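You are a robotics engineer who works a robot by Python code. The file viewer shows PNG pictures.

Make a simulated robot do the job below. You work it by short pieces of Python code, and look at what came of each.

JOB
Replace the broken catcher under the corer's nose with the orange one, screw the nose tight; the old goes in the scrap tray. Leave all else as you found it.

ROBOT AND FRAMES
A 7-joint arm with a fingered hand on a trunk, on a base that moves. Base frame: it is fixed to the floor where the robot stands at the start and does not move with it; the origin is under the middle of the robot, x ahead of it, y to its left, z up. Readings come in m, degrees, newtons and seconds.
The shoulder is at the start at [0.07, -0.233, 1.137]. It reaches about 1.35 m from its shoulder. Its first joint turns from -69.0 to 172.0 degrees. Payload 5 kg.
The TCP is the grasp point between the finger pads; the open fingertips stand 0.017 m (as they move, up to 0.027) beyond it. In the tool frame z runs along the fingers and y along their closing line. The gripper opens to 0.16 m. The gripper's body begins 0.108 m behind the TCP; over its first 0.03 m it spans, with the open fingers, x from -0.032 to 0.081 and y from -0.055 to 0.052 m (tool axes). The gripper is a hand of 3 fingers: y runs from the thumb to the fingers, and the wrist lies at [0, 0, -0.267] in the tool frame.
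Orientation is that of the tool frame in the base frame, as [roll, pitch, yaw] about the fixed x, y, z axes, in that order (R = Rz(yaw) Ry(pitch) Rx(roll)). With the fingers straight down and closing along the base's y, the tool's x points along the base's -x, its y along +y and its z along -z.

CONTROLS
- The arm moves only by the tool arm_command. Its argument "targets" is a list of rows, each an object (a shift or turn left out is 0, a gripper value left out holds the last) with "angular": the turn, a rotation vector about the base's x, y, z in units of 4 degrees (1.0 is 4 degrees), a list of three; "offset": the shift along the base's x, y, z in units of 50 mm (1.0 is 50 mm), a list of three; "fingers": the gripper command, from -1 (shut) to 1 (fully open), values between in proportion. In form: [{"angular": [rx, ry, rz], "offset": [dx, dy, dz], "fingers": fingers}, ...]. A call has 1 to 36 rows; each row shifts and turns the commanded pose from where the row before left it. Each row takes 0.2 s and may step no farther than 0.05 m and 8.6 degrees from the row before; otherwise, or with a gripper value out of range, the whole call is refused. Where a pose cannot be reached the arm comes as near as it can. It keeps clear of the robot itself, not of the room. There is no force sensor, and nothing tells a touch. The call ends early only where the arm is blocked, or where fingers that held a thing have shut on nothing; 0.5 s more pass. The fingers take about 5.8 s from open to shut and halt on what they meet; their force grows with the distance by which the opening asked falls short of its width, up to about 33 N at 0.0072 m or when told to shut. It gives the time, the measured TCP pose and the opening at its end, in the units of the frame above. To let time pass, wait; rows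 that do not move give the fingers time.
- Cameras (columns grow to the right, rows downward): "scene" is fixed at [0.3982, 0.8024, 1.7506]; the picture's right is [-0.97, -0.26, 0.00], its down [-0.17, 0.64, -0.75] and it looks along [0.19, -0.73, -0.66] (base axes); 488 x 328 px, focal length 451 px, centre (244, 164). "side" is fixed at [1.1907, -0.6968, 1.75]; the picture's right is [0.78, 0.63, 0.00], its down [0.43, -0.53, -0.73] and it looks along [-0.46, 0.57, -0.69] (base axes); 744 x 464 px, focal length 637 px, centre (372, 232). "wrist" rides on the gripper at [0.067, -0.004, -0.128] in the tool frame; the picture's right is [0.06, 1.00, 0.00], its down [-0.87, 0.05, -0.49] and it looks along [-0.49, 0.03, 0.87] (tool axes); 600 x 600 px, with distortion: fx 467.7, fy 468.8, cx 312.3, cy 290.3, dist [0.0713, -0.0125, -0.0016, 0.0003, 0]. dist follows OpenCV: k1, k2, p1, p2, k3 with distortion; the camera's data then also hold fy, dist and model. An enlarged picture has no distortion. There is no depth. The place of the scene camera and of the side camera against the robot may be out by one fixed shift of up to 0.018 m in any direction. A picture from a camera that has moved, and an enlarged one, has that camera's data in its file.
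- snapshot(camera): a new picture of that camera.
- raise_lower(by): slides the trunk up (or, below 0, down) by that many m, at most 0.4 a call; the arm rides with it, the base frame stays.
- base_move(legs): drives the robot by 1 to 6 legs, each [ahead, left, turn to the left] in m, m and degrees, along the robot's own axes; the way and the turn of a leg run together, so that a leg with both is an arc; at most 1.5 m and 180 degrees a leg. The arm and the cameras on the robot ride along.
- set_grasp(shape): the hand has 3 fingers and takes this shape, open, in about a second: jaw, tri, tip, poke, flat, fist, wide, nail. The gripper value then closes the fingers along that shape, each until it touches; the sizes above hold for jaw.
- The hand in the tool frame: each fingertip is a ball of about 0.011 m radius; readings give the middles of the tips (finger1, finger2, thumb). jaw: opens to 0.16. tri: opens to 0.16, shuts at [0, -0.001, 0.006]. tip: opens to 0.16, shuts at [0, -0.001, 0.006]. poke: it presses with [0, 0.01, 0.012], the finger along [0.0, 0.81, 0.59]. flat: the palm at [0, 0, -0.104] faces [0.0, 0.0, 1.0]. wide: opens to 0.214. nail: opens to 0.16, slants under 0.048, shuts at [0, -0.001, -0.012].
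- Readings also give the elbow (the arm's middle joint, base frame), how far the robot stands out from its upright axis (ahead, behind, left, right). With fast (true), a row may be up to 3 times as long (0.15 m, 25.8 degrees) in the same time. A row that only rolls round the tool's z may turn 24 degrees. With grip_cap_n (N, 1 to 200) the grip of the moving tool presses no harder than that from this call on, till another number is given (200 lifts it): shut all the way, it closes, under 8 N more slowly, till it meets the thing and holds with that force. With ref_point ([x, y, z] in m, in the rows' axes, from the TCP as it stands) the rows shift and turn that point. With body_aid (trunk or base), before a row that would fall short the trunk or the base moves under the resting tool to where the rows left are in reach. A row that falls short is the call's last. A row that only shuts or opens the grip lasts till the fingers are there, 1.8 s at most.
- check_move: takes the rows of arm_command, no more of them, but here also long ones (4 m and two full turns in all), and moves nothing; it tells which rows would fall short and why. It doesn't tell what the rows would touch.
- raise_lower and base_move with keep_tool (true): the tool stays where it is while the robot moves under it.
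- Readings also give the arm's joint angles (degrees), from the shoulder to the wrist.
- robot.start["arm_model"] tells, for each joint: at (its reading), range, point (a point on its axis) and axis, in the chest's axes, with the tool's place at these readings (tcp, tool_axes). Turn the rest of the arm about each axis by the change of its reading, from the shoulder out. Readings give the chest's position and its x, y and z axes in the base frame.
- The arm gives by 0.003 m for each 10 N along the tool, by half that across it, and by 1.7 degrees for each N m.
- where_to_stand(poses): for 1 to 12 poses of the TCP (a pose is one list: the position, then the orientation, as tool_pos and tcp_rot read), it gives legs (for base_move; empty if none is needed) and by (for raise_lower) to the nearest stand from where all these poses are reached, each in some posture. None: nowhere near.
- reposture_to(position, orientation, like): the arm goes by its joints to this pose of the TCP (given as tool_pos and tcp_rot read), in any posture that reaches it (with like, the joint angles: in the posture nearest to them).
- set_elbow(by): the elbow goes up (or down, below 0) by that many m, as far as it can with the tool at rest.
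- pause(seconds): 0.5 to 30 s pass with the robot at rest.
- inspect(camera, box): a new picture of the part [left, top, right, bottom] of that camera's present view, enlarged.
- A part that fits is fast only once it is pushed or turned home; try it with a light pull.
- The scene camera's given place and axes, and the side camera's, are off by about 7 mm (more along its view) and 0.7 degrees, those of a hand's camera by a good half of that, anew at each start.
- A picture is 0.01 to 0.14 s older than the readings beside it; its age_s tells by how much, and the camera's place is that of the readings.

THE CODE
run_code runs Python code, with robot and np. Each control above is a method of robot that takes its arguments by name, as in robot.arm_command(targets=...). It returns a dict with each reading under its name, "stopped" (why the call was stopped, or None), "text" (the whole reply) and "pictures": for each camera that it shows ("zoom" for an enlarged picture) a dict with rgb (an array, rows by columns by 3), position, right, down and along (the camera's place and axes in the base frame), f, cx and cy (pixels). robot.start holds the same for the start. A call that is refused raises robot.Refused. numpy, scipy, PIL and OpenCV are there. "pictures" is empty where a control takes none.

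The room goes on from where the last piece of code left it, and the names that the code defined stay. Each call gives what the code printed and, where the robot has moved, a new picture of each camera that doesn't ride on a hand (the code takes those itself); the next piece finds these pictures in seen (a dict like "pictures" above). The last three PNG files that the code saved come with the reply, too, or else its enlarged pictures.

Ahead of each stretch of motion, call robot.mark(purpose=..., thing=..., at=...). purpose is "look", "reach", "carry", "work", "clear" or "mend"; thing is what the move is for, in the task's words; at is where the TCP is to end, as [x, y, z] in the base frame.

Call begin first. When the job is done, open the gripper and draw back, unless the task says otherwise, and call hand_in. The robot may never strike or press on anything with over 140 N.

Request:
begin()

```text
The code runs in /workdir/runs/start0.
time: 0.0
tool_pos: [0.7539, 0.1354, 1.1113]
tcp_rot: [179.9, 0.0, 179.9]
finger_gap: 0.16
shape: jaw
fingertips: [[0.0159, 0.09, 0.0064], [-0.0147, 0.0897, 0.0073], [-0.0001, -0.0925, 0.0055]]
joint angles: [127.2, 4.3, -105.6, 82.1, -83.7, 38.1, 74.8]
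elbow: [0.523, -0.2386, 1.4699]
trunk travel left (down, up): [-0.527, 0.413]
robot x, y, heading: [-0.0015, 0.0036, 0.2]
stands out: [0.815, 0.28, 0.28, 0.325]
chest position: [0.0048, -0.0023, 1.1361]
chest axes: [[1.0, 0.0, -0.0047], [0.0, 1.0, 0.0014], [0.0047, -0.0014, 1.0]]
at 0 s; pictures: scene, side
```

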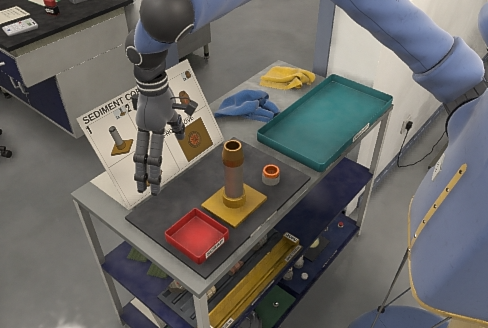

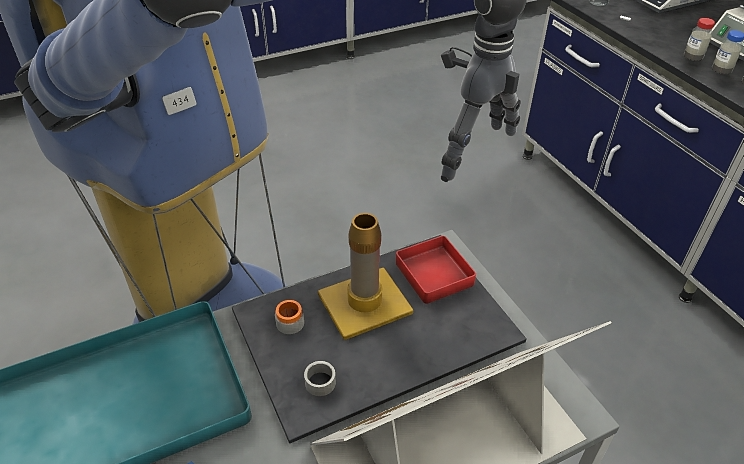

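```python
from PIL import Image
import json
def save(p,name):
    Image.fromarray(np.asarray(p['rgb']).astype(np.uint8)).save(name)
def zoom(cam,box,name):
    r=robot.inspect(camera=cam,box=box)
    p=r['pictures']['zoom']; save(p,name); return p
z1=zoom('scene',[70,50,230,210],'z1.png')
z2=zoom('side',[260,195,430,345],'z2.png')
z3=zoom('scene',[190,125,300,235],'z3.png')
print({k:v for k,v in z1.items() if k!='rgb'}, z1['rgb'].shape)
print(robot.start.keys()); print(robot.start['arm_model'])
```

```text
{'position': array([0.3982, 0.8024, 1.7506]), 'right': array([-0.9661, -0.2583,  0.    ]), 'down': array([-0.1705,  0.6377, -0.7511]), 'along': array([ 0.194 , -0.7257, -0.6601]), 'f': 923.7, 'cx': 436.7, 'cy': 233.7, 'age_s': 0.088} (328, 488, 3)
dict_keys(['stopped', 'text', 'time', 'tool_pos', 'tcp_rot', 'finger_gap', 'shape', 'fingertips', 'joint angles', 'elbow', 'trunk travel left (down, up)', 'robot x, y, heading', 'stands out', 'chest position', 'chest axes', 'pictures', 'arm_model'])
{'at': [127.19, 4.28, -105.59, 82.12, -83.68, 38.14, 74.8], 'range': [[-66.0, 170.0], [-23.0, 147.0], [-147.0, 147.0], [2.0, 144.0], [-84.0, 84.0], [-115.0, 115.0], [-172.0, 172.0]], 'point': [[0.0646, -0.1437, 0.001], [0.0646, -0.2316, 0.0012], [0.198, -0.2441, 0.1034], [0.5175, -0.2369, 0.3354], [0.6846, 0.1546, 0.3224], [0.7413, 0.1391, 0.2488], [0.7418, 0.139, 0.1938]], 'axis': [[0.0, -1.0, 0.0014], [0.6082, -0.0011, -0.7938], [0.7915, -0.0739, 0.6066], [-0.5699, 0.269, 0.7764], [0.7539, -0.2048, 0.6243], [0.2622, 0.965, -0.0001], [0.0083, -0.0023, -1.0]], 'slides': [False, False, False, False, False, False, False], 'tcp': [0.7436, 0.1385, -0.0179], 'tool_axes': [[-1.0, 0.0, -0.0083], [0.0, 1.0, -0.0023], [0.0083, -0.0023, -1.0]]}
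at 0 s; pictures: z1.png, z2.png, z3.png
```

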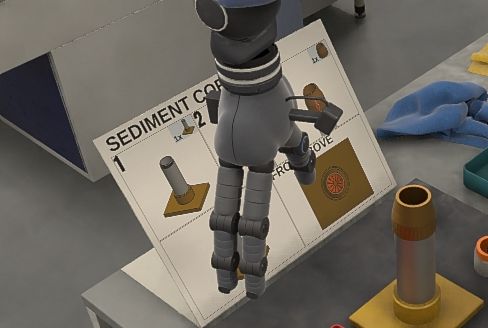

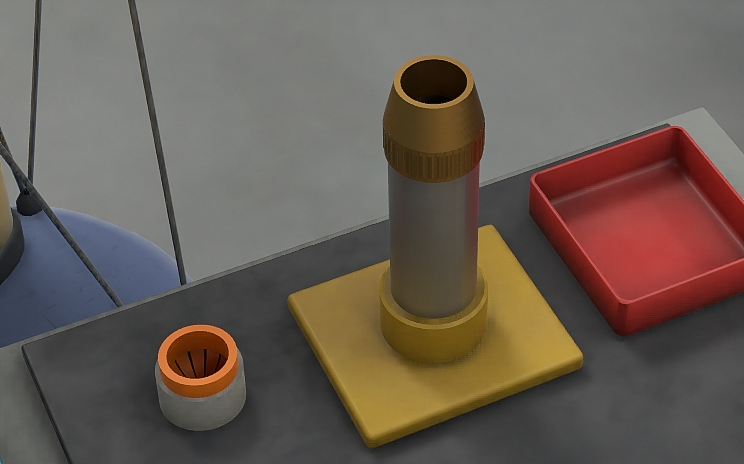

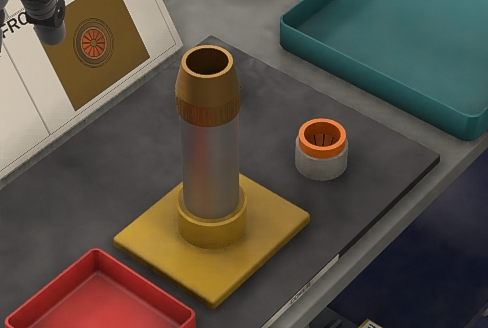

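```python
r=robot.snapshot(camera='wrist'); w0=r['pictures']['wrist']; save(w0,'w0.png')
print({k:v for k,v in w0.items() if k!='rgb'})
z4=zoom('scene',[75,85,155,165],'z4.png')
z5=zoom('scene',[150,55,240,170],'z5.png')
```

```text
{'position': array([0.6873, 0.1313, 1.2386]), 'right': array([-0.0633,  0.998 ,  0.0022]), 'down': array([0.869 , 0.054 , 0.4919]), 'along': array([ 0.4908,  0.033 , -0.8706]), 'f': 467.7, 'cx': 312.3, 'cy': 290.3, 'fy': 468.8, 'dist': array([ 0.0713, -0.0125, -0.0016,  0.0003,  0.    ]), 'model': 'radial', 'age_s': 0.035}
at 0 s; pictures: w0.png, z4.png, z5.png
```

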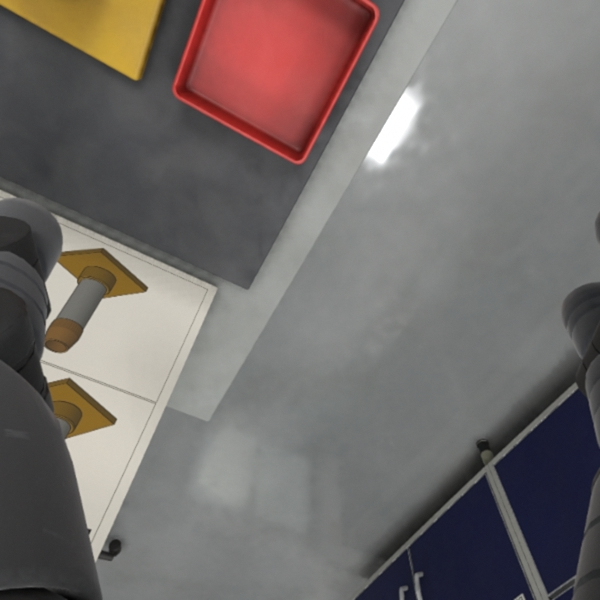

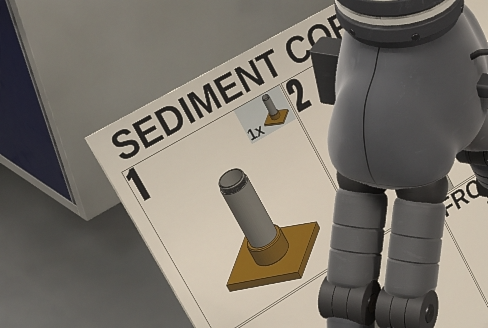

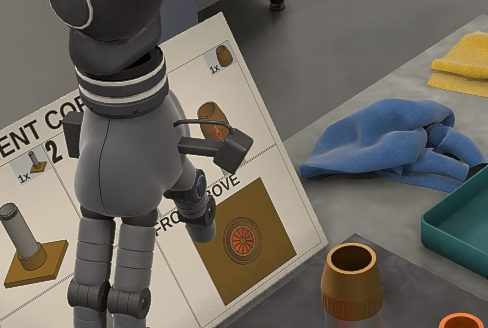

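```python
z6=zoom('side',[258,290,340,342],'z6.png')
z7=zoom('side',[280,350,362,402],'z7.png')
z8=zoom('side',[320,205,410,265],'z8.png')
for z in (z6,z7,z8): print({k:v for k,v in z.items() if k!='rgb'})
```

```text
{'position': array([ 1.1907, -0.6968,  1.75  ]), 'right': array([0.7763, 0.6304, 0.    ]), 'down': array([ 0.4318, -0.5317, -0.7286]), 'along': array([-0.4593,  0.5656, -0.685 ]), 'f': 5687.7, 'cx': 1023.4, 'cy': -517.5, 'age_s': 0.065}
{'position': array([ 1.1907, -0.6968,  1.75  ]), 'right': array([0.7763, 0.6304, 0.    ]), 'down': array([ 0.4318, -0.5317, -0.7286]), 'along': array([-0.4593,  0.5656, -0.685 ]), 'f': 5687.7, 'cx': 827.1, 'cy': -1052.9, 'age_s': 0.065}
{'position': array([ 1.1907, -0.6968,  1.75  ]), 'right': array([0.7763, 0.6304, 0.    ]), 'down': array([ 0.4318, -0.5317, -0.7286]), 'along': array([-0.4593,  0.5656, -0.685 ]), 'f': 4929.3, 'cx': 426.1, 'cy': 208.8, 'age_s': 0.065}
at 0 s; pictures: z6.png, z7.png, z8.png
```

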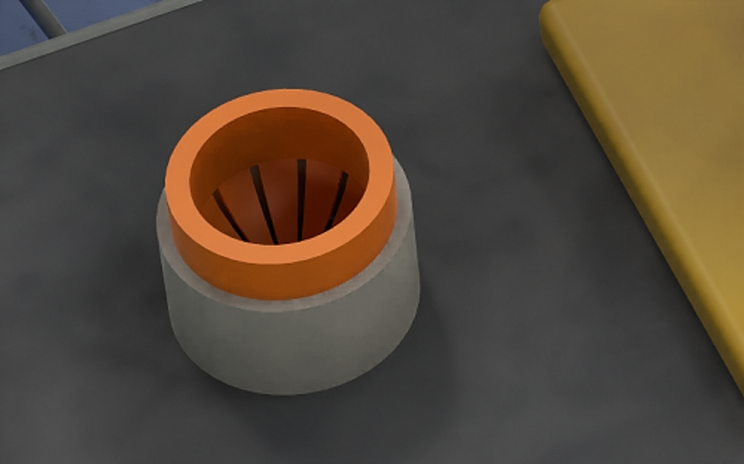

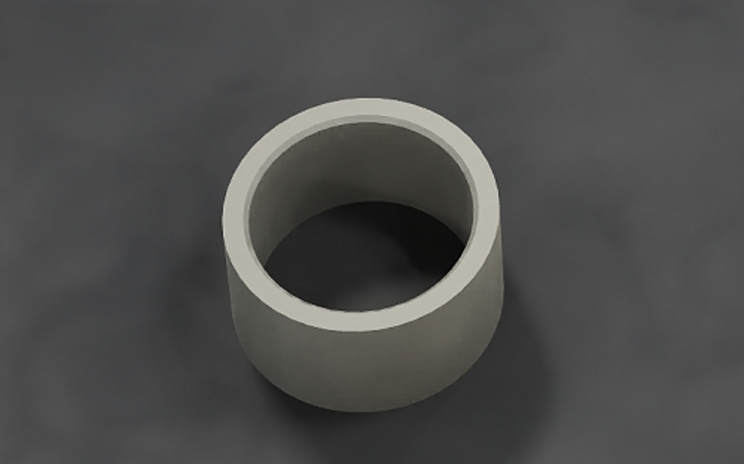

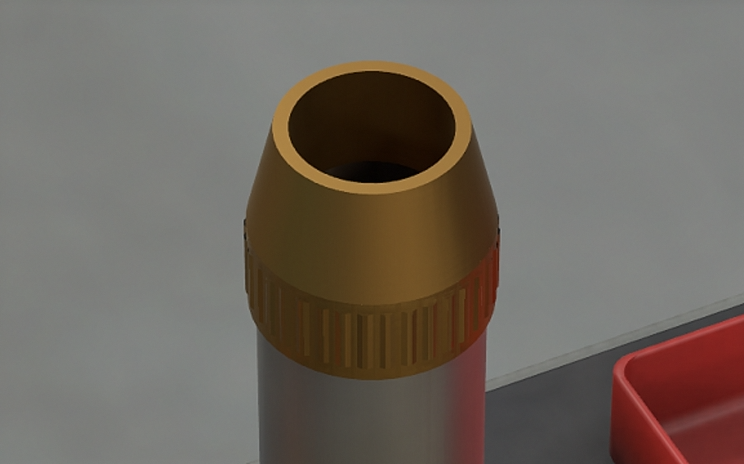

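```python
s1=zoom('scene',[195,130,275,184],'s1.png')
s2=zoom('scene',[232,148,312,202],'s2.png')
s3=zoom('scene',[155,195,255,265],'s3.png')
for z in (s1,s2,s3): print({k:v for k,v in z.items() if k in('f','cx','cy')})
def ray(p,u,v):
    x=(u-p['cx'])/p['f']; y=(v-p['cy'])/p.get('fy',p['f'])
    if 'dist' in p and p['dist'] is not None:
        import cv2
        K=np.array([[p['f'],0,p['cx']],[0,p['fy'],p['cy']],[0,0,1]])
        x,y=cv2.undistortPoints(np.array([[[u,v]]],float),K,np.array(p['dist'],float))[0,0]
    d=np.array(p['along'])+x*np.array(p['right'])+y*np.array(p['down'])
    return np.array(p['position'],float),d/np.linalg.norm(d)
def proj(p,X):
    X=np.atleast_2d(X)-np.array(p['position'])
    z=X@np.array(p['along']); x=X@np.array(p['right'])/z; y=X@np.array(p['down'])/z
    if 'dist' in p and p['dist'] is not None:
        k1,k2,p1,p2,k3=p['dist']; r2=x*x+y*y; s=1+k1*r2+k2*r2*r2+k3*r2**3
        x,y=x*s+2*p1*x*y+p2*(r2+2*x*x), y*s+p1*(r2+2*y*y)+2*p2*x*y
    return np.stack([p['cx']+p['f']*x,p['cy']+p.get('fy',p['f'])*y],1)
def tri(*rays):
    A=np.zeros((3,3));b=np.zeros(3)
    for o,d in rays:
        M=np.eye(3)-np.outer(d,d);A+=M;b+=M@o
    X=np.linalg.solve(A,b)
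    return X,[round(float(np.linalg.norm(np.cross(X-o,d))),4) for o,d in rays]
def atz(p,u,v,z):
    o,d=ray(p,u,v); return o+d*(z-o[2])/d[2]
```

```text
{'f': 2736.9, 'cx': 298.7, 'cy': 206.5}
{'f': 2736.9, 'cx': 73.9, 'cy': 97.2}
{'f': 2111.3, 'cx': 426.7, 'cy': -145.3}
at 0 s; pictures: s1.png, s2.png, s3.png
```

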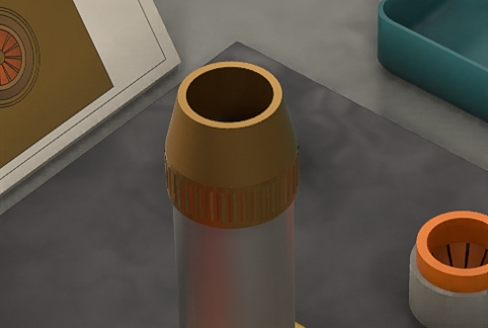

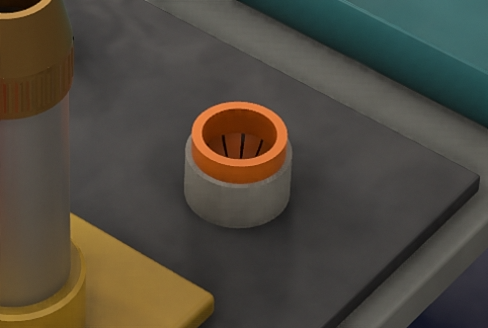

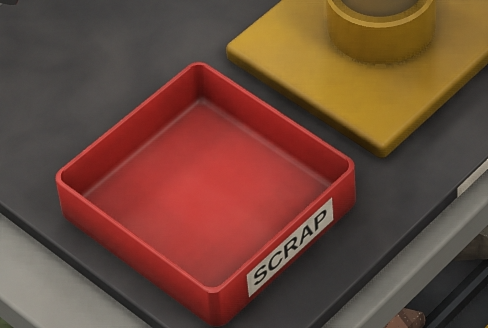

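```python
S=robot.start['pictures']['scene']; D=robot.start['pictures']['side']
nose_top,e=tri(ray(s1,229.5,94.5),ray(z8,371.7,127)); print('nose top',nose_top,e)
cat_top,e=tri(ray(s2,239.7,134.3),ray(z6,280,176.5)); print('cat top',cat_top,e)
def dia(p,X,w): return w*((X-p['position'])@p['along'])/p['f']
print('nose top d',dia(z8,nose_top,200),dia(s1,nose_top,104),'inner',dia(z8,nose_top,167),'knurl',dia(z8,nose_top-[0,0,.04],256),'tube',dia(z8,nose_top-[0,0,.065],229))
print('cat d',dia(z6,cat_top,228),dia(s2,cat_top,96),'inner',dia(z6,cat_top,178),'cup',dia(z6,cat_top-[0,0,.012],254))
# mat corners
print('mat near-right',tri(ray(s2,478,176),ray(z2,23,343)))
print('mat far-right',tri(ray(s1,237,41),ray(D,290,440)))
print('mat far-left',tri(ray(S,125,217),ray(D,526,340)),tri(ray(S,125,217),ray(D,526,340),ray(w0,248,289)))
print('yellow', tri(ray(z3,310,215),ray(z2,289,297)), tri(ray(z3,214,301),ray(z2,492,226)), tri(ray(z3,114,238),ray(z2,583,357)), tri(ray(z3,114,238),ray(z2,583,357),ray(w0,138,80)))
print('tray',tri(ray(s3,198,64),ray(z2,623,304)),tri(ray(s3,353,166),ray(z2,532,177)),tri(ray(s3,214,291),ray(z2,678,127)),tri(ray(s3,58,178),ray(D,475,273)))
print('tray w',tri(ray(s3,198,64),ray(z2,623,304),ray(w0,176,93)),tri(ray(s3,58,178),ray(D,475,273),ray(w0,301,162)))
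```

```text
nose top [ 0.66551628 -0.07314687  1.00968644] [0.0025, 0.0025]
cat top [ 0.58358008 -0.20070526  0.83056061] [0.0033, 0.0033]
nose top d 0.0446744926841938 0.044699243440456116 inner 0.03730320139130182 knurl 0.058606351873266294 tube 0.053220787621464496
cat d 0.04767316763864507 0.04809769485008486 inner 0.03721852561262642 cup 0.05347666836384523
mat near-right (array([ 0.46597148, -0.24247046,  0.79254272]), [0.0032, 0.0032])
mat far-right (array([ 0.7533032 , -0.37582514,  0.79335071]), [0.0039, 0.0039])
mat far-left (array([0.95273865, 0.05161992, 0.78535335]), [0.0012, 0.0012]) (array([0.95009252, 0.06280527, 0.78225659]), [0.0111, 0.0067, 0.014])
yellow (array([ 0.57589097, -0.1137757 ,  0.80130609]), [0.0034, 0.0034]) (array([0.63758679, 0.01717245, 0.80085886]), [0.0036, 0.0036]) (array([ 0.75228207, -0.03525732,  0.80123638]), [0.0026, 0.0026]) (array([ 0.74723653, -0.02544803,  0.79651528]), [0.0116, 0.0059, 0.0131])
tray (array([0.75623649, 0.00091249, 0.82154621]), [0.002, 0.002]) (array([0.64408293, 0.05361865, 0.82204514]), [0.0022, 0.0022]) (array([0.69187796, 0.15574582, 0.82086724]), [0.0019, 0.0019]) (array([0.80203335, 0.10503203, 0.82274981]), [0.001, 0.001])
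tray w (array([0.75136623, 0.01113853, 0.81765971]), [0.0112, 0.0061, 0.013]) (array([0.79764608, 0.11620847, 0.82150445]), [0.0101, 0.0077, 0.0133])
at 0 s; pictures: none, as the robot has not moved
```

```python
from scipy.spatial.transform import Rotation as Rot
from PIL import ImageDraw
def Rof(r): return Rot.from_euler('xyz',r['tcp_rot'],degrees=True).as_matrix()
def tips(r): return np.array(r['tool_pos'])+np.array(r['fingertips'])@Rof(r).T
T0=tips(robot.start); print(T0)
def overlay(p,name,pts=(),circ=(),sc=1,curves=()):
    im=Image.fromarray(np.asarray(p['rgb']).astype(np.uint8))
    if sc!=1: im=im.resize((int(im.width*sc),int(im.height*sc)),Image.BICUBIC)
    d=ImageDraw.Draw(im)
    for X in pts:
        u,v=(proj(p,X)[0]+.5)*sc-.5; d.line([u-4,v,u+4,v],fill=(0,255,0)); d.line([u,v-4,u,v+4],fill=(0,255,0))
    for X,rad in circ:
        u,v=(proj(p,X)[0]+.5)*sc-.5; rr=rad*p['f']/((X-p['position'])@p['along'])*sc
        d.ellipse([u-rr,v-rr,u+rr,v+rr],outline=(0,255,0))
    for C in curves:
        uv=(proj(p,C)+.5)*sc-.5
        d.line([tuple(x) for x in uv],fill=(0,255,0))
    im.save(name)
f1=zoom('side',[410,95,550,195],'f1.png'); overlay(f1,'f1.png',T0,[(t,.011) for t in T0])
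f2=zoom('scene',[110,120,220,205],'f2.png'); overlay(f2,'f2.png',T0,[(t,.011) for t in T0],sc=2)
print(proj(f1,T0),proj(f2,T0)*2)
```

```text
[[0.73815712 0.22543865 1.10505709]
 [0.76875656 0.22508681 1.10415657]
 [0.75383857 0.04290971 1.10563857]]
[[451.86185244  90.62889022]
 [518.82862331 120.11978257]
 [225.60932385 322.042724  ]] [[412.6258774  564.77550131]
 [306.00087311 545.05092429]
 [607.5030983  138.34006033]]
at 0 s; pictures: f1.png, f2.png
```

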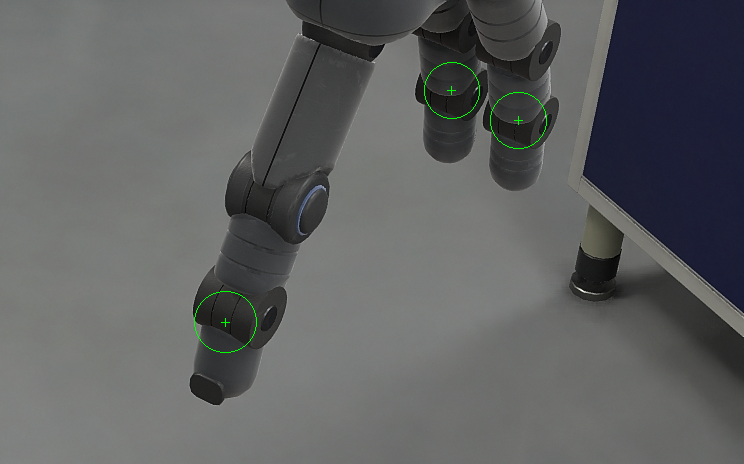

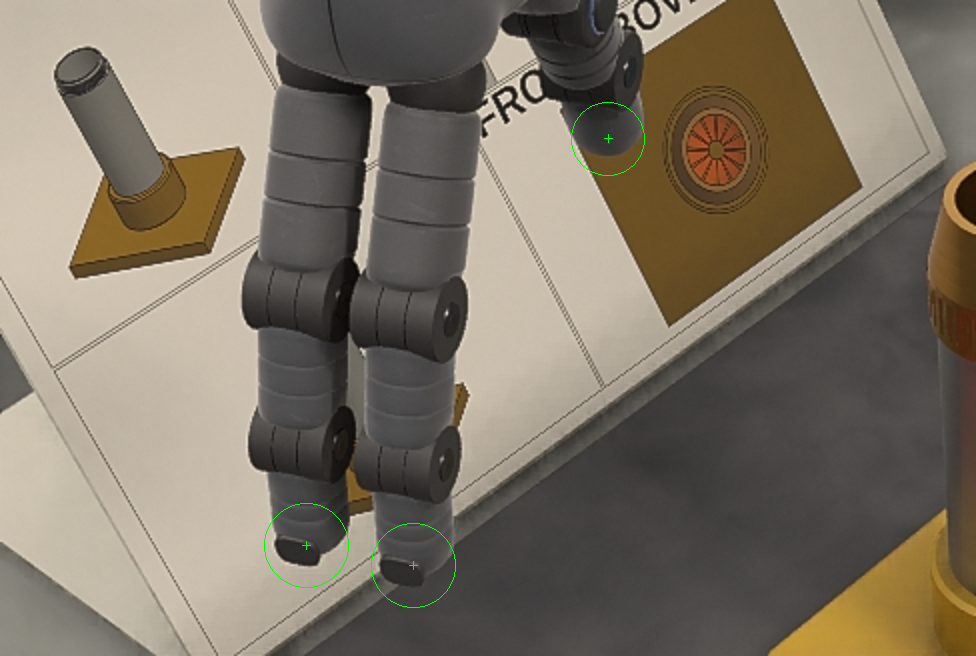

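```python
obsD=[(449,137.5),(515.5,165),(224,368)]
obsS=[(414/2,540/2),(309/2,520/2),(607/2,120/2)]
for i in range(3):
    X,e=tri(ray(f1,*obsD[i]),ray(f2,*obsS[i])); print(X-T0[i],e)
overlay(w0,'w0.png',T0,[(t,.011) for t in T0],sc=1.5)
wz=zoom('wrist',[100,0,400,300],'wz.png'); print({k:v for k,v in wz.items() if k!='rgb'})
wz2=zoom('wrist',[0,200,260,460],'wz2.png')
```

```text
[ 0.00919707 -0.01687538 -0.00939948] [0.0009, 0.0009]
[ 0.00878265 -0.01651147 -0.00854645] [0.0006, 0.0006]
[ 0.00859245 -0.01566908 -0.00677864] [0.0017, 0.0017]
{'position': array([0.6873, 0.1313, 1.2386]), 'right': array([-0.0633,  0.998 ,  0.0022]), 'down': array([0.869 , 0.054 , 0.4919]), 'along': array([ 0.4908,  0.033 , -0.8706]), 'f': 944.9, 'cx': 423.2, 'cy': 574.6, 'age_s': 0.035}
at 0 s; pictures: w0.png, wz.png, wz2.png
```

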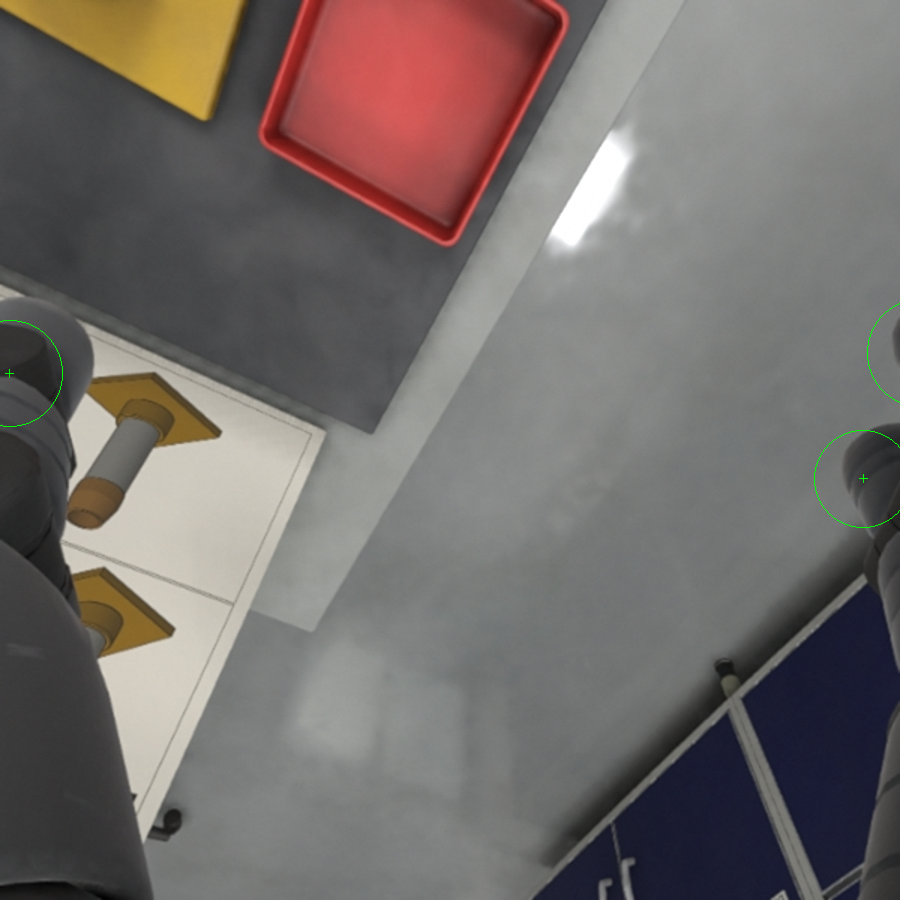

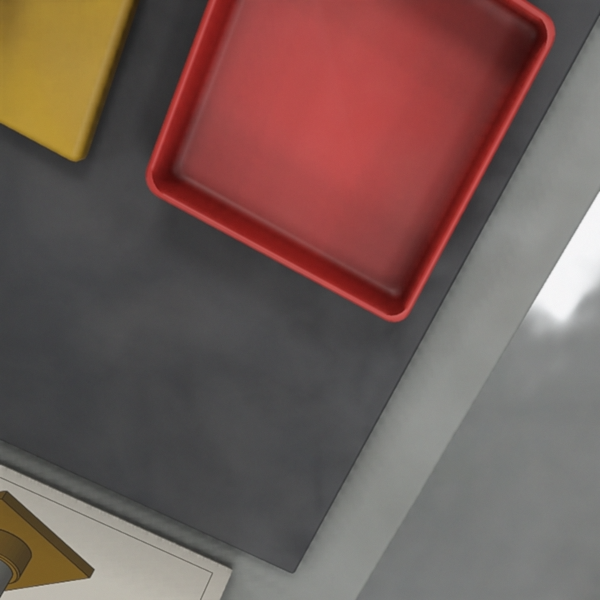

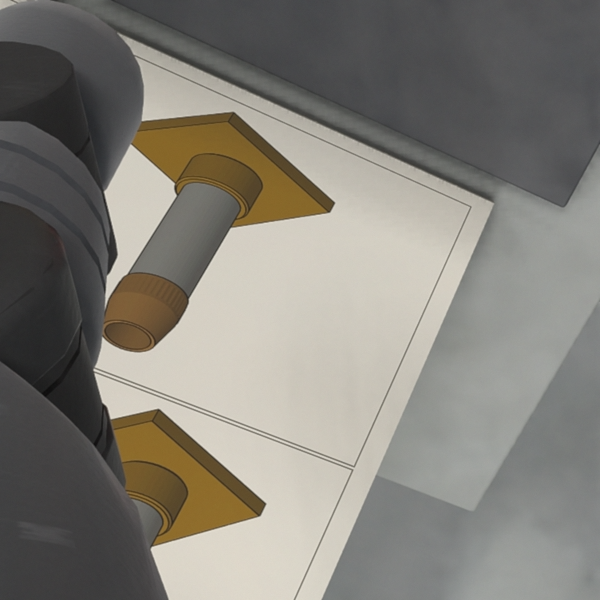

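```python
from scipy.optimize import least_squares
CAL={'scene':np.zeros(6),'side':np.zeros(6),'wrist':np.zeros(6)}
def cor(p,cam,c=None):
    c=CAL[cam] if c is None else c
    Rc=np.stack([p['right'],p['down'],p['along']],1)
    U,_,Vt=np.linalg.svd(Rc); Rc=U@Vt
    q=dict(p); q['position']=np.array(p['position'])+(Rc@c[:3] if cam=='wrist' else c[:3])
    Rn=Rc@Rot.from_rotvec(c[3:]).as_matrix()
    q['right'],q['down'],q['along']=Rn[:,0],Rn[:,1],Rn[:,2]
    return q
OBS=[]  # cam, pic, id or xyz, uv, sigma(px)
def ob(cam,p,what,uv,s): OBS.append((cam,p,what,np.array(uv,float),s))
for i in range(3):
    ob('side',f1,T0[i],obsD[i],2.5); ob('scene',f2,T0[i],obsS[i],2)
ob('wrist',w0,T0[2],(37/1.5,355/1.5),4); ob('wrist',w0,T0[1],(890/1.5,471/1.5),4)
ob('scene',s1,'nose',(229.5,94.5),.8); ob('side',z8,'nose',(371.7,127),1)
ob('scene',s2,'cat',(239.7,134.3),.8); ob('side',z6,'cat',(280,176.5),1)
ob('scene',s2,'m1',(478,176),3); ob('side',z2,'m1',(23,343),3)
ob('scene',s1,'m2',(237,41),3); ob('side',D,'m2',(290,440),1.5)
ob('scene',S,'m3',(125,217),1.5); ob('side',D,'m3',(526,340),1.5); ob('wrist',wz,'m3',(296,573),2)
ob('scene',s3,'t1',(198,64),3); ob('side',z2,'t1',(623,304),3); ob('wrist',wz,'t1',(151,185),3)
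ob('scene',s3,'t2',(58,178),3); ob('side',D,'t2',(475,273),1.5); ob('wrist',wz,'t2',(399,318),3)
ob('scene',s3,'t3',(214,291),3); ob('side',z2,'t3',(678,127),3); ob('wrist',wz,'t3',(551,29),3)
ob('scene',s3,'t4',(353,166),3); ob('side',z2,'t4',(532,177),3)
PTS={}
def BA(verbose=True):
    ids=sorted({o[2] for o in OBS if isinstance(o[2],str)})
    for k in ids:
        if k not in PTS: PTS[k]=tri(*[ray(cor(o[1],o[0]),*o[3]) for o in OBS if isinstance(o[2],str) and o[2]==k])[0]
    cams=['scene','side','wrist']
    def res(x):
        sh=x[18:21]; out=[sh/0.01]
        for i,c in enumerate(cams):
            v=x[6*i:6*i+6]
            out+=[(v[:3]-sh)/0.006,v[3:]/np.radians(.5)] if c!='wrist' else [v[:3]/0.003,v[3:]/np.radians(.35)]
        for cam,p,w,uv,s in OBS:
            i=cams.index(cam); X=x[21+3*ids.index(w):][:3] if isinstance(w,str) else w
            out.append((proj(cor(p,cam,x[6*i:6*i+6]),X)[0]-uv)/s)
        return np.concatenate(out)
    x0=np.concatenate([CAL[c] for c in cams]+[np.zeros(3)]+[PTS[k] for k in ids])
    so=least_squares(res,x0,x_scale=0.01); x=so.x
    sd=np.sqrt(np.diag(np.linalg.inv(so.jac.T@so.jac)))
    for i,c in enumerate(cams):
        CAL[c]=x[6*i:6*i+6]
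        if verbose: print(c,np.round(CAL[c][:3]*1000,1),np.round(np.degrees(CAL[c][3:]),2))
    for j,k in enumerate(ids):
        PTS[k]=x[21+3*j:24+3*j]
        if verbose: print(k,np.round(PTS[k],4),np.round(sd[21+3*j:24+3*j]*1000,1))
    rr=so.fun[21:].reshape(-1,2)
    print('rms',np.sqrt((rr**2).mean()),[(o[0],o[2] if isinstance(o[2],str) else 'tip',np.round(e,1).tolist()) for o,e in zip(OBS,rr) if np.abs(e).max()>2])
BA()
N=PTS['nose']; P=np.array(robot.start['tool_pos'])
for yaw in (0,-60,-90,-110):
    d=(np.array([N[0],N[1],1.07])-P)/0.05
    print(yaw,robot.check_move(targets=[{'offset':d.tolist(),'angular':[0,0,yaw/4]},{'offset':[0,0,-2]},{'angular':[0,0,40]},{'angular':[0,0,40]}])['text'])
```

```text
scene [-7.8  7.1  7. ] [-0.33 -0.22  0.03]
side [-5.9  4.8  6.1] [ 0.38  0.15 -0.11]
wrist [-4.   2.6  0.5] [ 0.01 -0.42 -0.19]
cat [ 0.5761 -0.1851  0.8359] [2.  2.1 3.2]
m1 [ 0.4589 -0.2269  0.798 ] [2.8 3.  4.3]
m2 [ 0.7459 -0.3607  0.7964] [2.6 3.3 4.6]
m3 [0.9459 0.0711 0.7916] [2.4 1.8 3.8]
nose [ 0.6574 -0.0574  1.0158] [1.1 1.2 1.5]
t1 [0.7481 0.0178 0.8281] [1.6 1.6 3. ]
t2 [0.7946 0.1213 0.8301] [1.7 1.6 3.3]
t3 [0.6834 0.1726 0.8297] [1.5 1.5 3. ]
t4 [0.6362 0.0701 0.8298] [2.  2.1 3.2]
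rms 0.25410793343407856 []
0 would fall short: row 4 (row 4: joint 3, 7 at its end (1 is at the shoulder); short by 0.001 m and 50.0 degrees; another posture of the arm reaches the last pose; with body_aid the robot looks for a place from which the rows are in reach)
fingertips at the last pose, as now bent (base frame): [[0.703, 0.022, 0.964], [0.726, 0.003, 0.964], [0.597, -0.127, 0.966]]
-60 every row is in reach
fingertips at the last pose, as now bent (base frame): [[0.748, -0.057, 0.964], [0.742, -0.087, 0.964], [0.566, -0.04, 0.966]]
-90 would fall short: row 2 (row 2: joint 5, 7 at its end (1 is at the shoulder); short by 0.07 m and 0.0 degrees; another posture of the arm reaches the last pose; with body_aid the robot looks for a place from which the rows are in reach)
fingertips at the last pose, as now bent (base frame): [[0.735, -0.103, 0.964], [0.716, -0.126, 0.964], [0.586, 0.003, 0.966]]
-110 would fall short: row 1, 2, 3 (row 1: joint 5, 7 at its end (1 is at the shoulder); short by 0.037 m and 18.0 degrees; another posture of the arm reaches the last pose; with body_aid the robot looks for a place from which the rows are in reach)
fingertips at the last pose, as now bent (base frame): [[0.714, -0.127, 0.964], [0.688, -0.142, 0.964], [0.61, 0.023, 0.966]]
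at 0 s; pictures: scene, side
```

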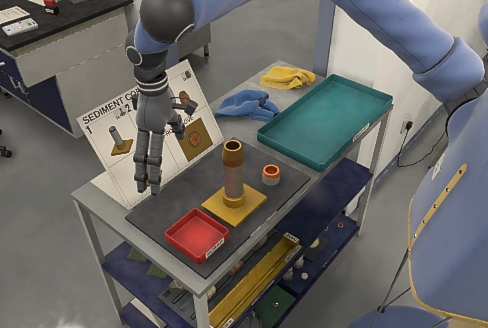

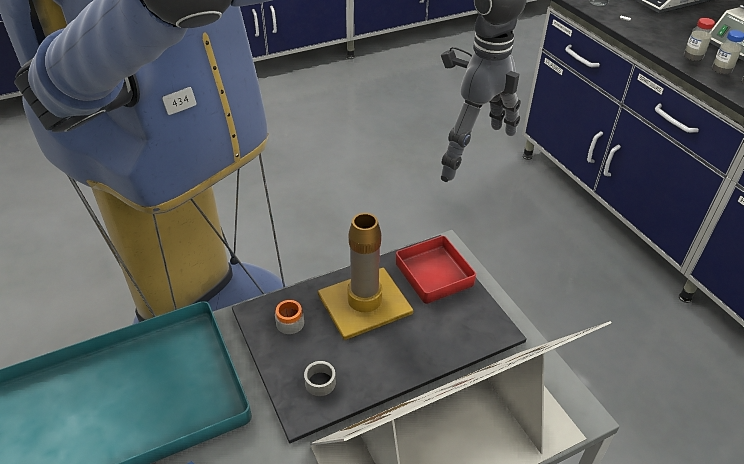

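```python
def circle(c,r,n=73):
    a=np.linspace(0,2*np.pi,n); return np.array(c)+r*np.stack([np.cos(a),np.sin(a),0*a],1)
from scipy.optimize import brentq
def zfront(p,xy,r,v,lo=0.7,hi=1.3):
    return brentq(lambda z: proj(p,circle([xy[0],xy[1],z],r,361))[:,1].max()-v,lo,hi)
q=cor(z8,'side')
print('cone end',zfront(q,N,.0287,305),'knurl top',zfront(q,N,.0293,315),'knurl bot',zfront(q,N,.0293,369),'bottom',zfront(q,N,.0287,380))
q=cor(z6,'side'); C=PTS['cat']
print('cat ring top',zfront(q,C,.024,264),'ring bot',zfront(q,C,.024,300),'cup top',zfront(q,C,.0268,311),'cup bot',zfront(q,C,.0268,395))
zm=zfront(q,C,.0268,395); zc=zfront(q,C,.0268,311)
q=cor(z7,'side'); E=atz(q,361,214.5,zc); print('empty cup',E,dia(q,E,277),dia(q,E,224),zfront(q,E,dia(q,E,277)/2,412))
AM=robot.start['arm_model']
def fk(qd):
    R=np.eye(3); t=np.zeros(3); pts=[]
    for i in range(7):
        p=np.array(AM['point'][i]); a=np.array(AM['axis'][i]); a=a/np.linalg.norm(a)
        pts.append(R@p+t)
        Ri=Rot.from_rotvec(a*np.radians(qd[i]-AM['at'][i])).as_matrix()
        t=R@(p-Ri@p)+t; R=R@Ri
    return R@np.array(AM['tcp'])+t, R@np.array(AM['tool_axes']).T, np.array(pts)
d=(np.array([N[0],N[1],1.06])-P)/0.05
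for yaw,tot in ((-60,330),(-60,340),(-65,330),(-70,340),(-50,330)):
    print(yaw,tot,robot.check_move(targets=[{'offset':d.tolist(),'angular':[0,0,yaw/4]},{'offset':[0,0,-1.8]},{'angular':[0,0,tot/8]},{'angular':[0,0,tot/8]}])['text'][:150])
```

```text
cone end 0.9879435021329792 knurl top 0.9854010327609123 knurl bot 0.9683371235983006 bottom 0.9642205813150327
cat ring top 0.8364208073365046 ring bot 0.8246932189710928 cup top 0.8245527097960823 cup bot 0.7965478043685256
empty cup [ 0.71220531 -0.24839645  0.82455271] 0.053775613913409986 0.04348641702745067 0.7977077572723137
-60 330 every row is in reach
fingertips at the last pose, as now bent (base frame): [[0.746, -0.041, 0.964], [0.746, -0.071, 0.964], [0.564, -0.056, 0.966]]
-60 340 would fall short: row 4 (row 4: joint 3, 7 at its end (1 is at the shoulder); short by 0.002 m and 10.0 degrees; another posture of the arm reaches th
-65 330 every row is in reach
fingertips at the last pose, as now bent (base frame): [[0.747, -0.049, 0.964], [0.745, -0.079, 0.964], [0.565, -0.048, 0.966]]
-70 340 every row is in reach
fingertips at the last pose, as now bent (base frame): [[0.746, -0.041, 0.964], [0.746, -0.071, 0.964], [0.564, -0.056, 0.966]]
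-50 330 would fall short: row 4 (row 4: joint 3, 7 at its end (1 is at the shoulder); short by 0.002 m and 10.0 degrees; another posture of the arm reaches th
at 0 s; pictures: scene, side
```

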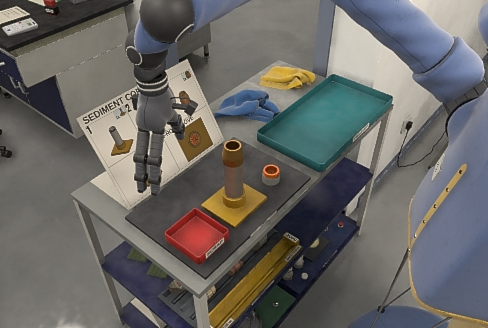

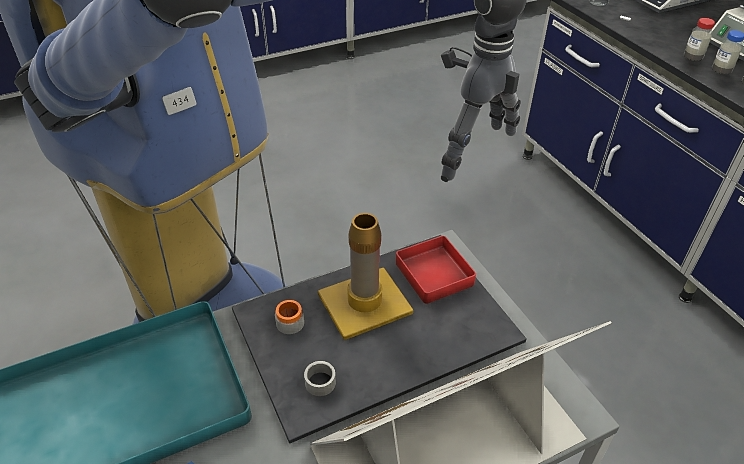

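```python
last=robot.start; PSI=0.0
def Rdown(psi): return (Rot.from_euler('z',psi,degrees=True)*Rot.from_euler('xyz',[180,0,180],degrees=True)).as_matrix()
def gv(w): return float(np.clip(w/0.08-1,-1,1))
def show(r): print('t',r['time'],'pos',r['tool_pos'],'rot',r['tcp_rot'],'gap',r['finger_gap'],'\n tips',r['fingertips'],'\n q',r['joint angles'],'stopped',r['stopped'],'trunk',r['trunk travel left (down, up)'])
def ease(n,ramp=2):
    w=np.array([min(i+1,n-i,ramp+1) for i in range(n)],float); return np.cumsum(w)/w.sum()
def rows_path(way,psi=None,w=None,vmax=0.03,amax=7.5,n=None,w0=None,frm=None,rot_span=(0,1)):
    """smooth path through waypoints (corners rounded), ending tool-down at heading psi"""
    r=last if frm is None else frm
    p0=np.array(r['tool_pos']); R0=Rof(r); psi=PSI if psi is None else psi
    pts=np.array([p0]+[np.array(x,float) for x in way])
    dense=[pts[0]]
    for i in range(1,len(pts)-1):
        a,b,c=pts[i-1],pts[i],pts[i+1]; la,lc=np.linalg.norm(b-a),np.linalg.norm(c-b); k=min(0.03,la/2,lc/2)
        A=b+(a-b)/la*k; Cc=b+(c-b)/lc*k
        dense+=[(1-t)**2*A+2*t*(1-t)*b+t*t*Cc for t in np.linspace(0,1,9)]
    dense=np.array(dense+[pts[-1]]); L=np.r_[0,np.cumsum(np.linalg.norm(np.diff(dense,axis=0),axis=1))]
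    if n is None: n=int(np.ceil(max(L[-1]/vmax,abs(psi-PSI)/amax)))+2
    s=ease(n); err=Rot.from_matrix(R0@Rdown(PSI).T).as_rotvec()
    rows=[]; pp=p0; Rp=R0; w0=r['finger_gap'] if w0 is None else w0
    for i,si in enumerate(s):
        p=np.array([np.interp(si*L[-1],L,dense[:,k]) for k in range(3)])
        sr=float(np.clip((si-rot_span[0])/(rot_span[1]-rot_span[0]),0,1))
        R=Rot.from_rotvec(err*(1-sr)).as_matrix()@Rdown(PSI+(psi-PSI)*sr)
        row={'offset':((p-pp)/0.05).tolist(),'angular':(np.degrees(Rot.from_matrix(R@Rp.T).as_rotvec())/4).tolist()}
        if w is not None: row['fingers']=gv(w)
        rows.append(row); pp=p; Rp=R
    return rows
def send(rows,**k):
    global last
    last=robot.arm_command(targets=rows,**k); show(last); return last
def go(way,psi=None,cap=None,**k):
    global PSI
    rows=rows_path(way,psi,**k)
    r=send(rows,**({} if cap is None else {'grip_cap_n':cap}))
    if psi is not None: PSI=psi
    return r
def wrist(name=None):
    p=robot.snapshot(camera='wrist')['pictures']['wrist']
    if name: save(p,name)
    return p
robot.mark(purpose='reach',thing="corer's nose",at=[float(N[0]),float(N[1]),0.99])
go([[N[0],N[1],1.07]],psi=-60,w=0.085,vmax=0.022)
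r1=last; w1=wrist('w1.png')
overlay(cor(w1,'wrist'),'w1.png',list(tips(r1))+[N],[(t,.0105) for t in tips(r1)],sc=1.5,curves=[circle(N,.0223)])
c1=zoom('scene',[70,55,230,210],'c1.png'); overlay(c1,'c1.png',sc=2)
```

```text
t 3.6 pos [0.6557, -0.0564, 1.0706] rot [180.0, 0.2, 120.2] gap 0.0846 
 tips [[0.0147, 0.0531, 0.0061], [-0.0149, 0.0533, 0.006], [-0.0005, -0.054, 0.0061]] 
 q [135.6, 24.7, -113.7, 112.2, -72.1, 36.4, 144.3] stopped None trunk [-0.527, 0.413]
at 4 s; pictures: scene, side, w1.png, c1.png
```

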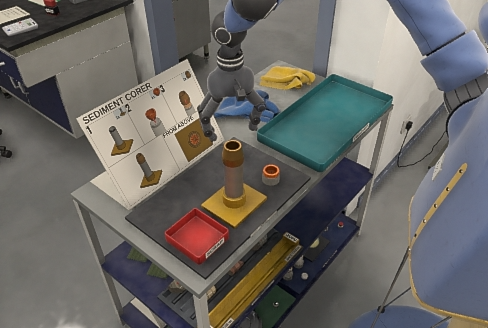

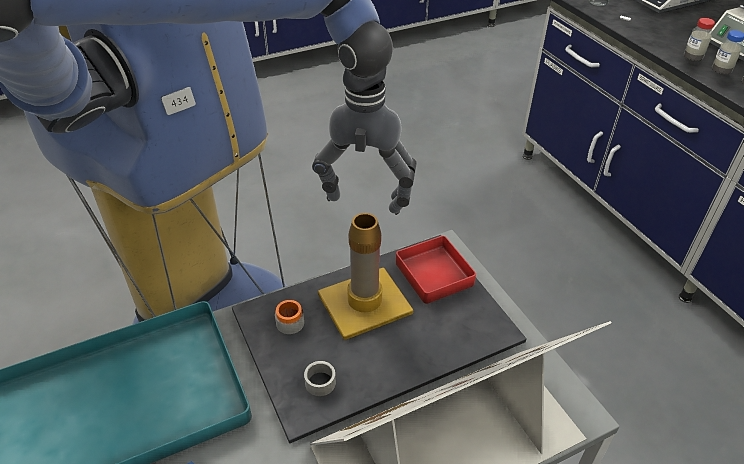

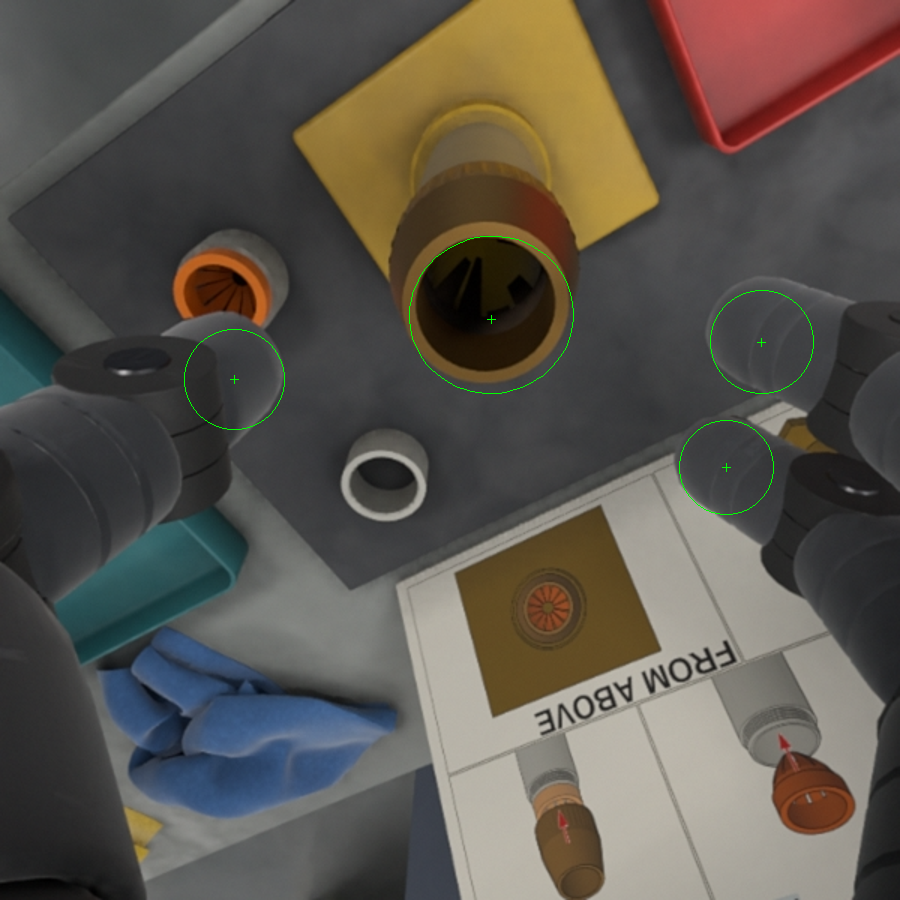

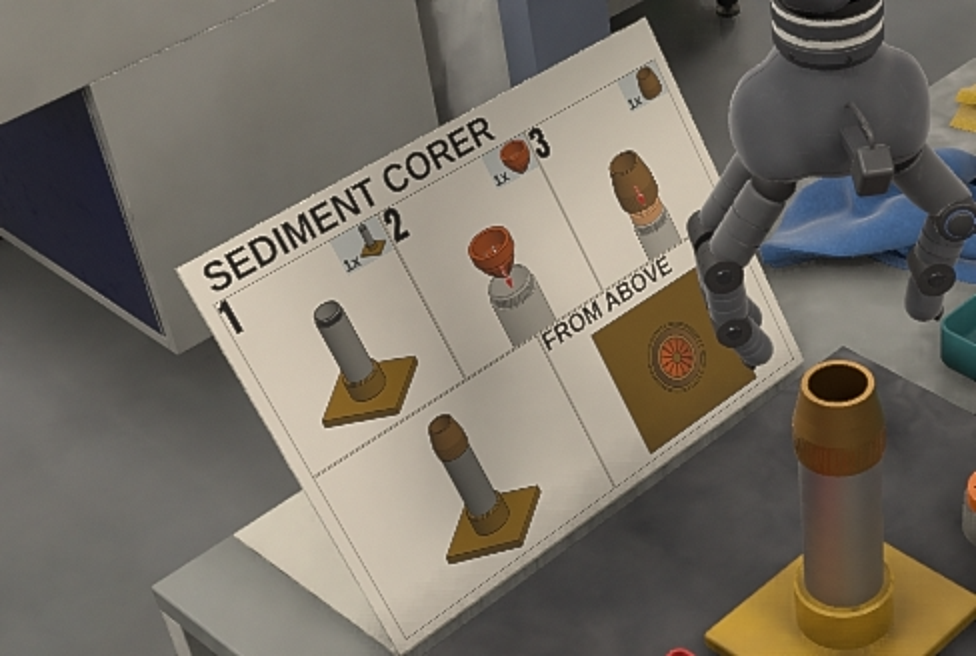

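```python
T1=tips(r1)
wa=zoom('wrist',[240,110,410,280],'wa.png')
wb=zoom('wrist',[90,140,260,310],'wb.png')
wc=zoom('wrist',[420,170,600,350],'wc.png')
for p in (wb,wc):
    q=cor(p,'wrist'); print(proj(q,T1), [0.011*q['f']/((t-q['position'])@q['along']) for t in T1])
```

```text
[[1470.82257539  310.97380043]
 [1390.450989    604.74297898]
 [ 229.85247468  397.94542504]] [np.float64(128.609874445319), np.float64(116.77495959873352), np.float64(124.1900368658669)]
[[ 296.6291255   193.58744587]
 [ 220.78015669  470.82583646]
 [-874.50991363  275.66505984]] [np.float64(121.37282332144085), np.float64(110.20387509803172), np.float64(117.20169596474332)]
at 4 s; pictures: wa.png, wb.png, wc.png
```

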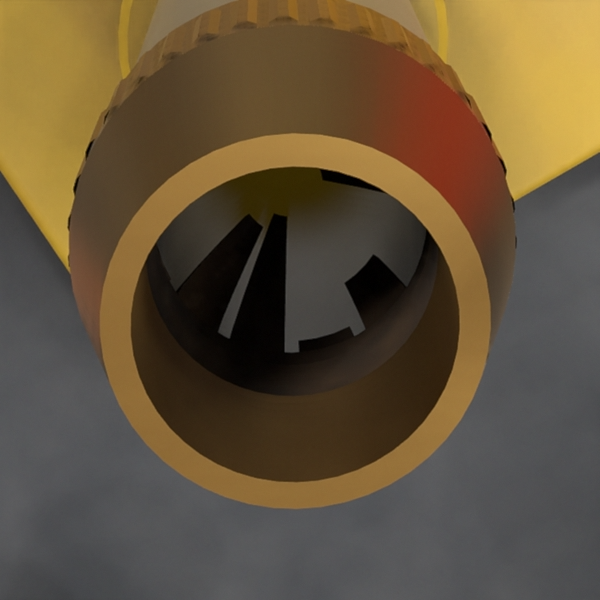

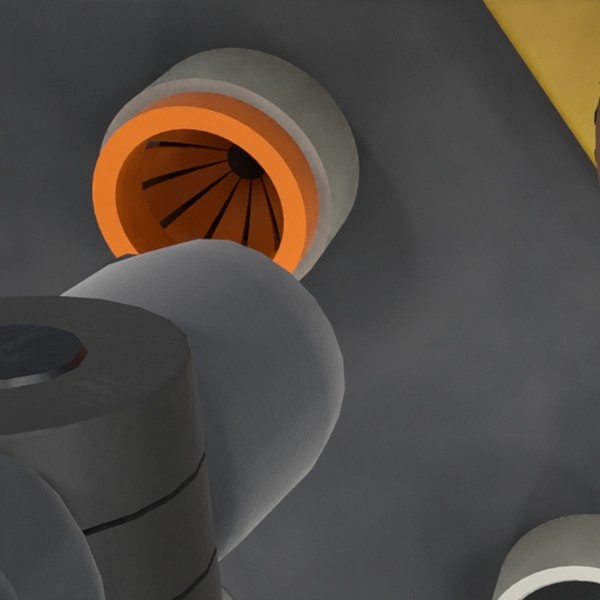

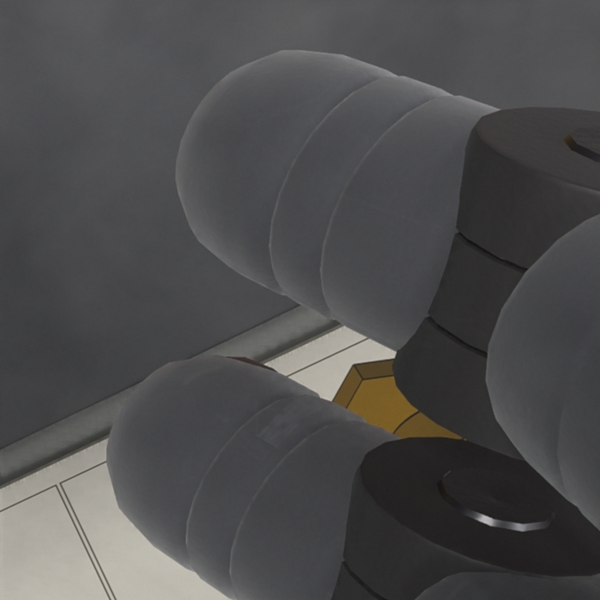

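```python
f3=zoom('side',[305,165,425,240],'f3.png'); overlay(cor(f3,'side'),'f3.png',T1,[(t,.0105) for t in T1])
f4=zoom('scene',[190,105,275,162],'f4.png'); overlay(cor(f4,'scene'),'f4.png',T1,[(t,.0105) for t in T1],sc=2)
wd=zoom('wrist',[330,350,580,600],'wd.png'); Image.open('wd.png').rotate(180).resize((900,900)).save('wd.png')
```

```text
at 4 s; pictures: f3.png, f4.png, wd.png
```

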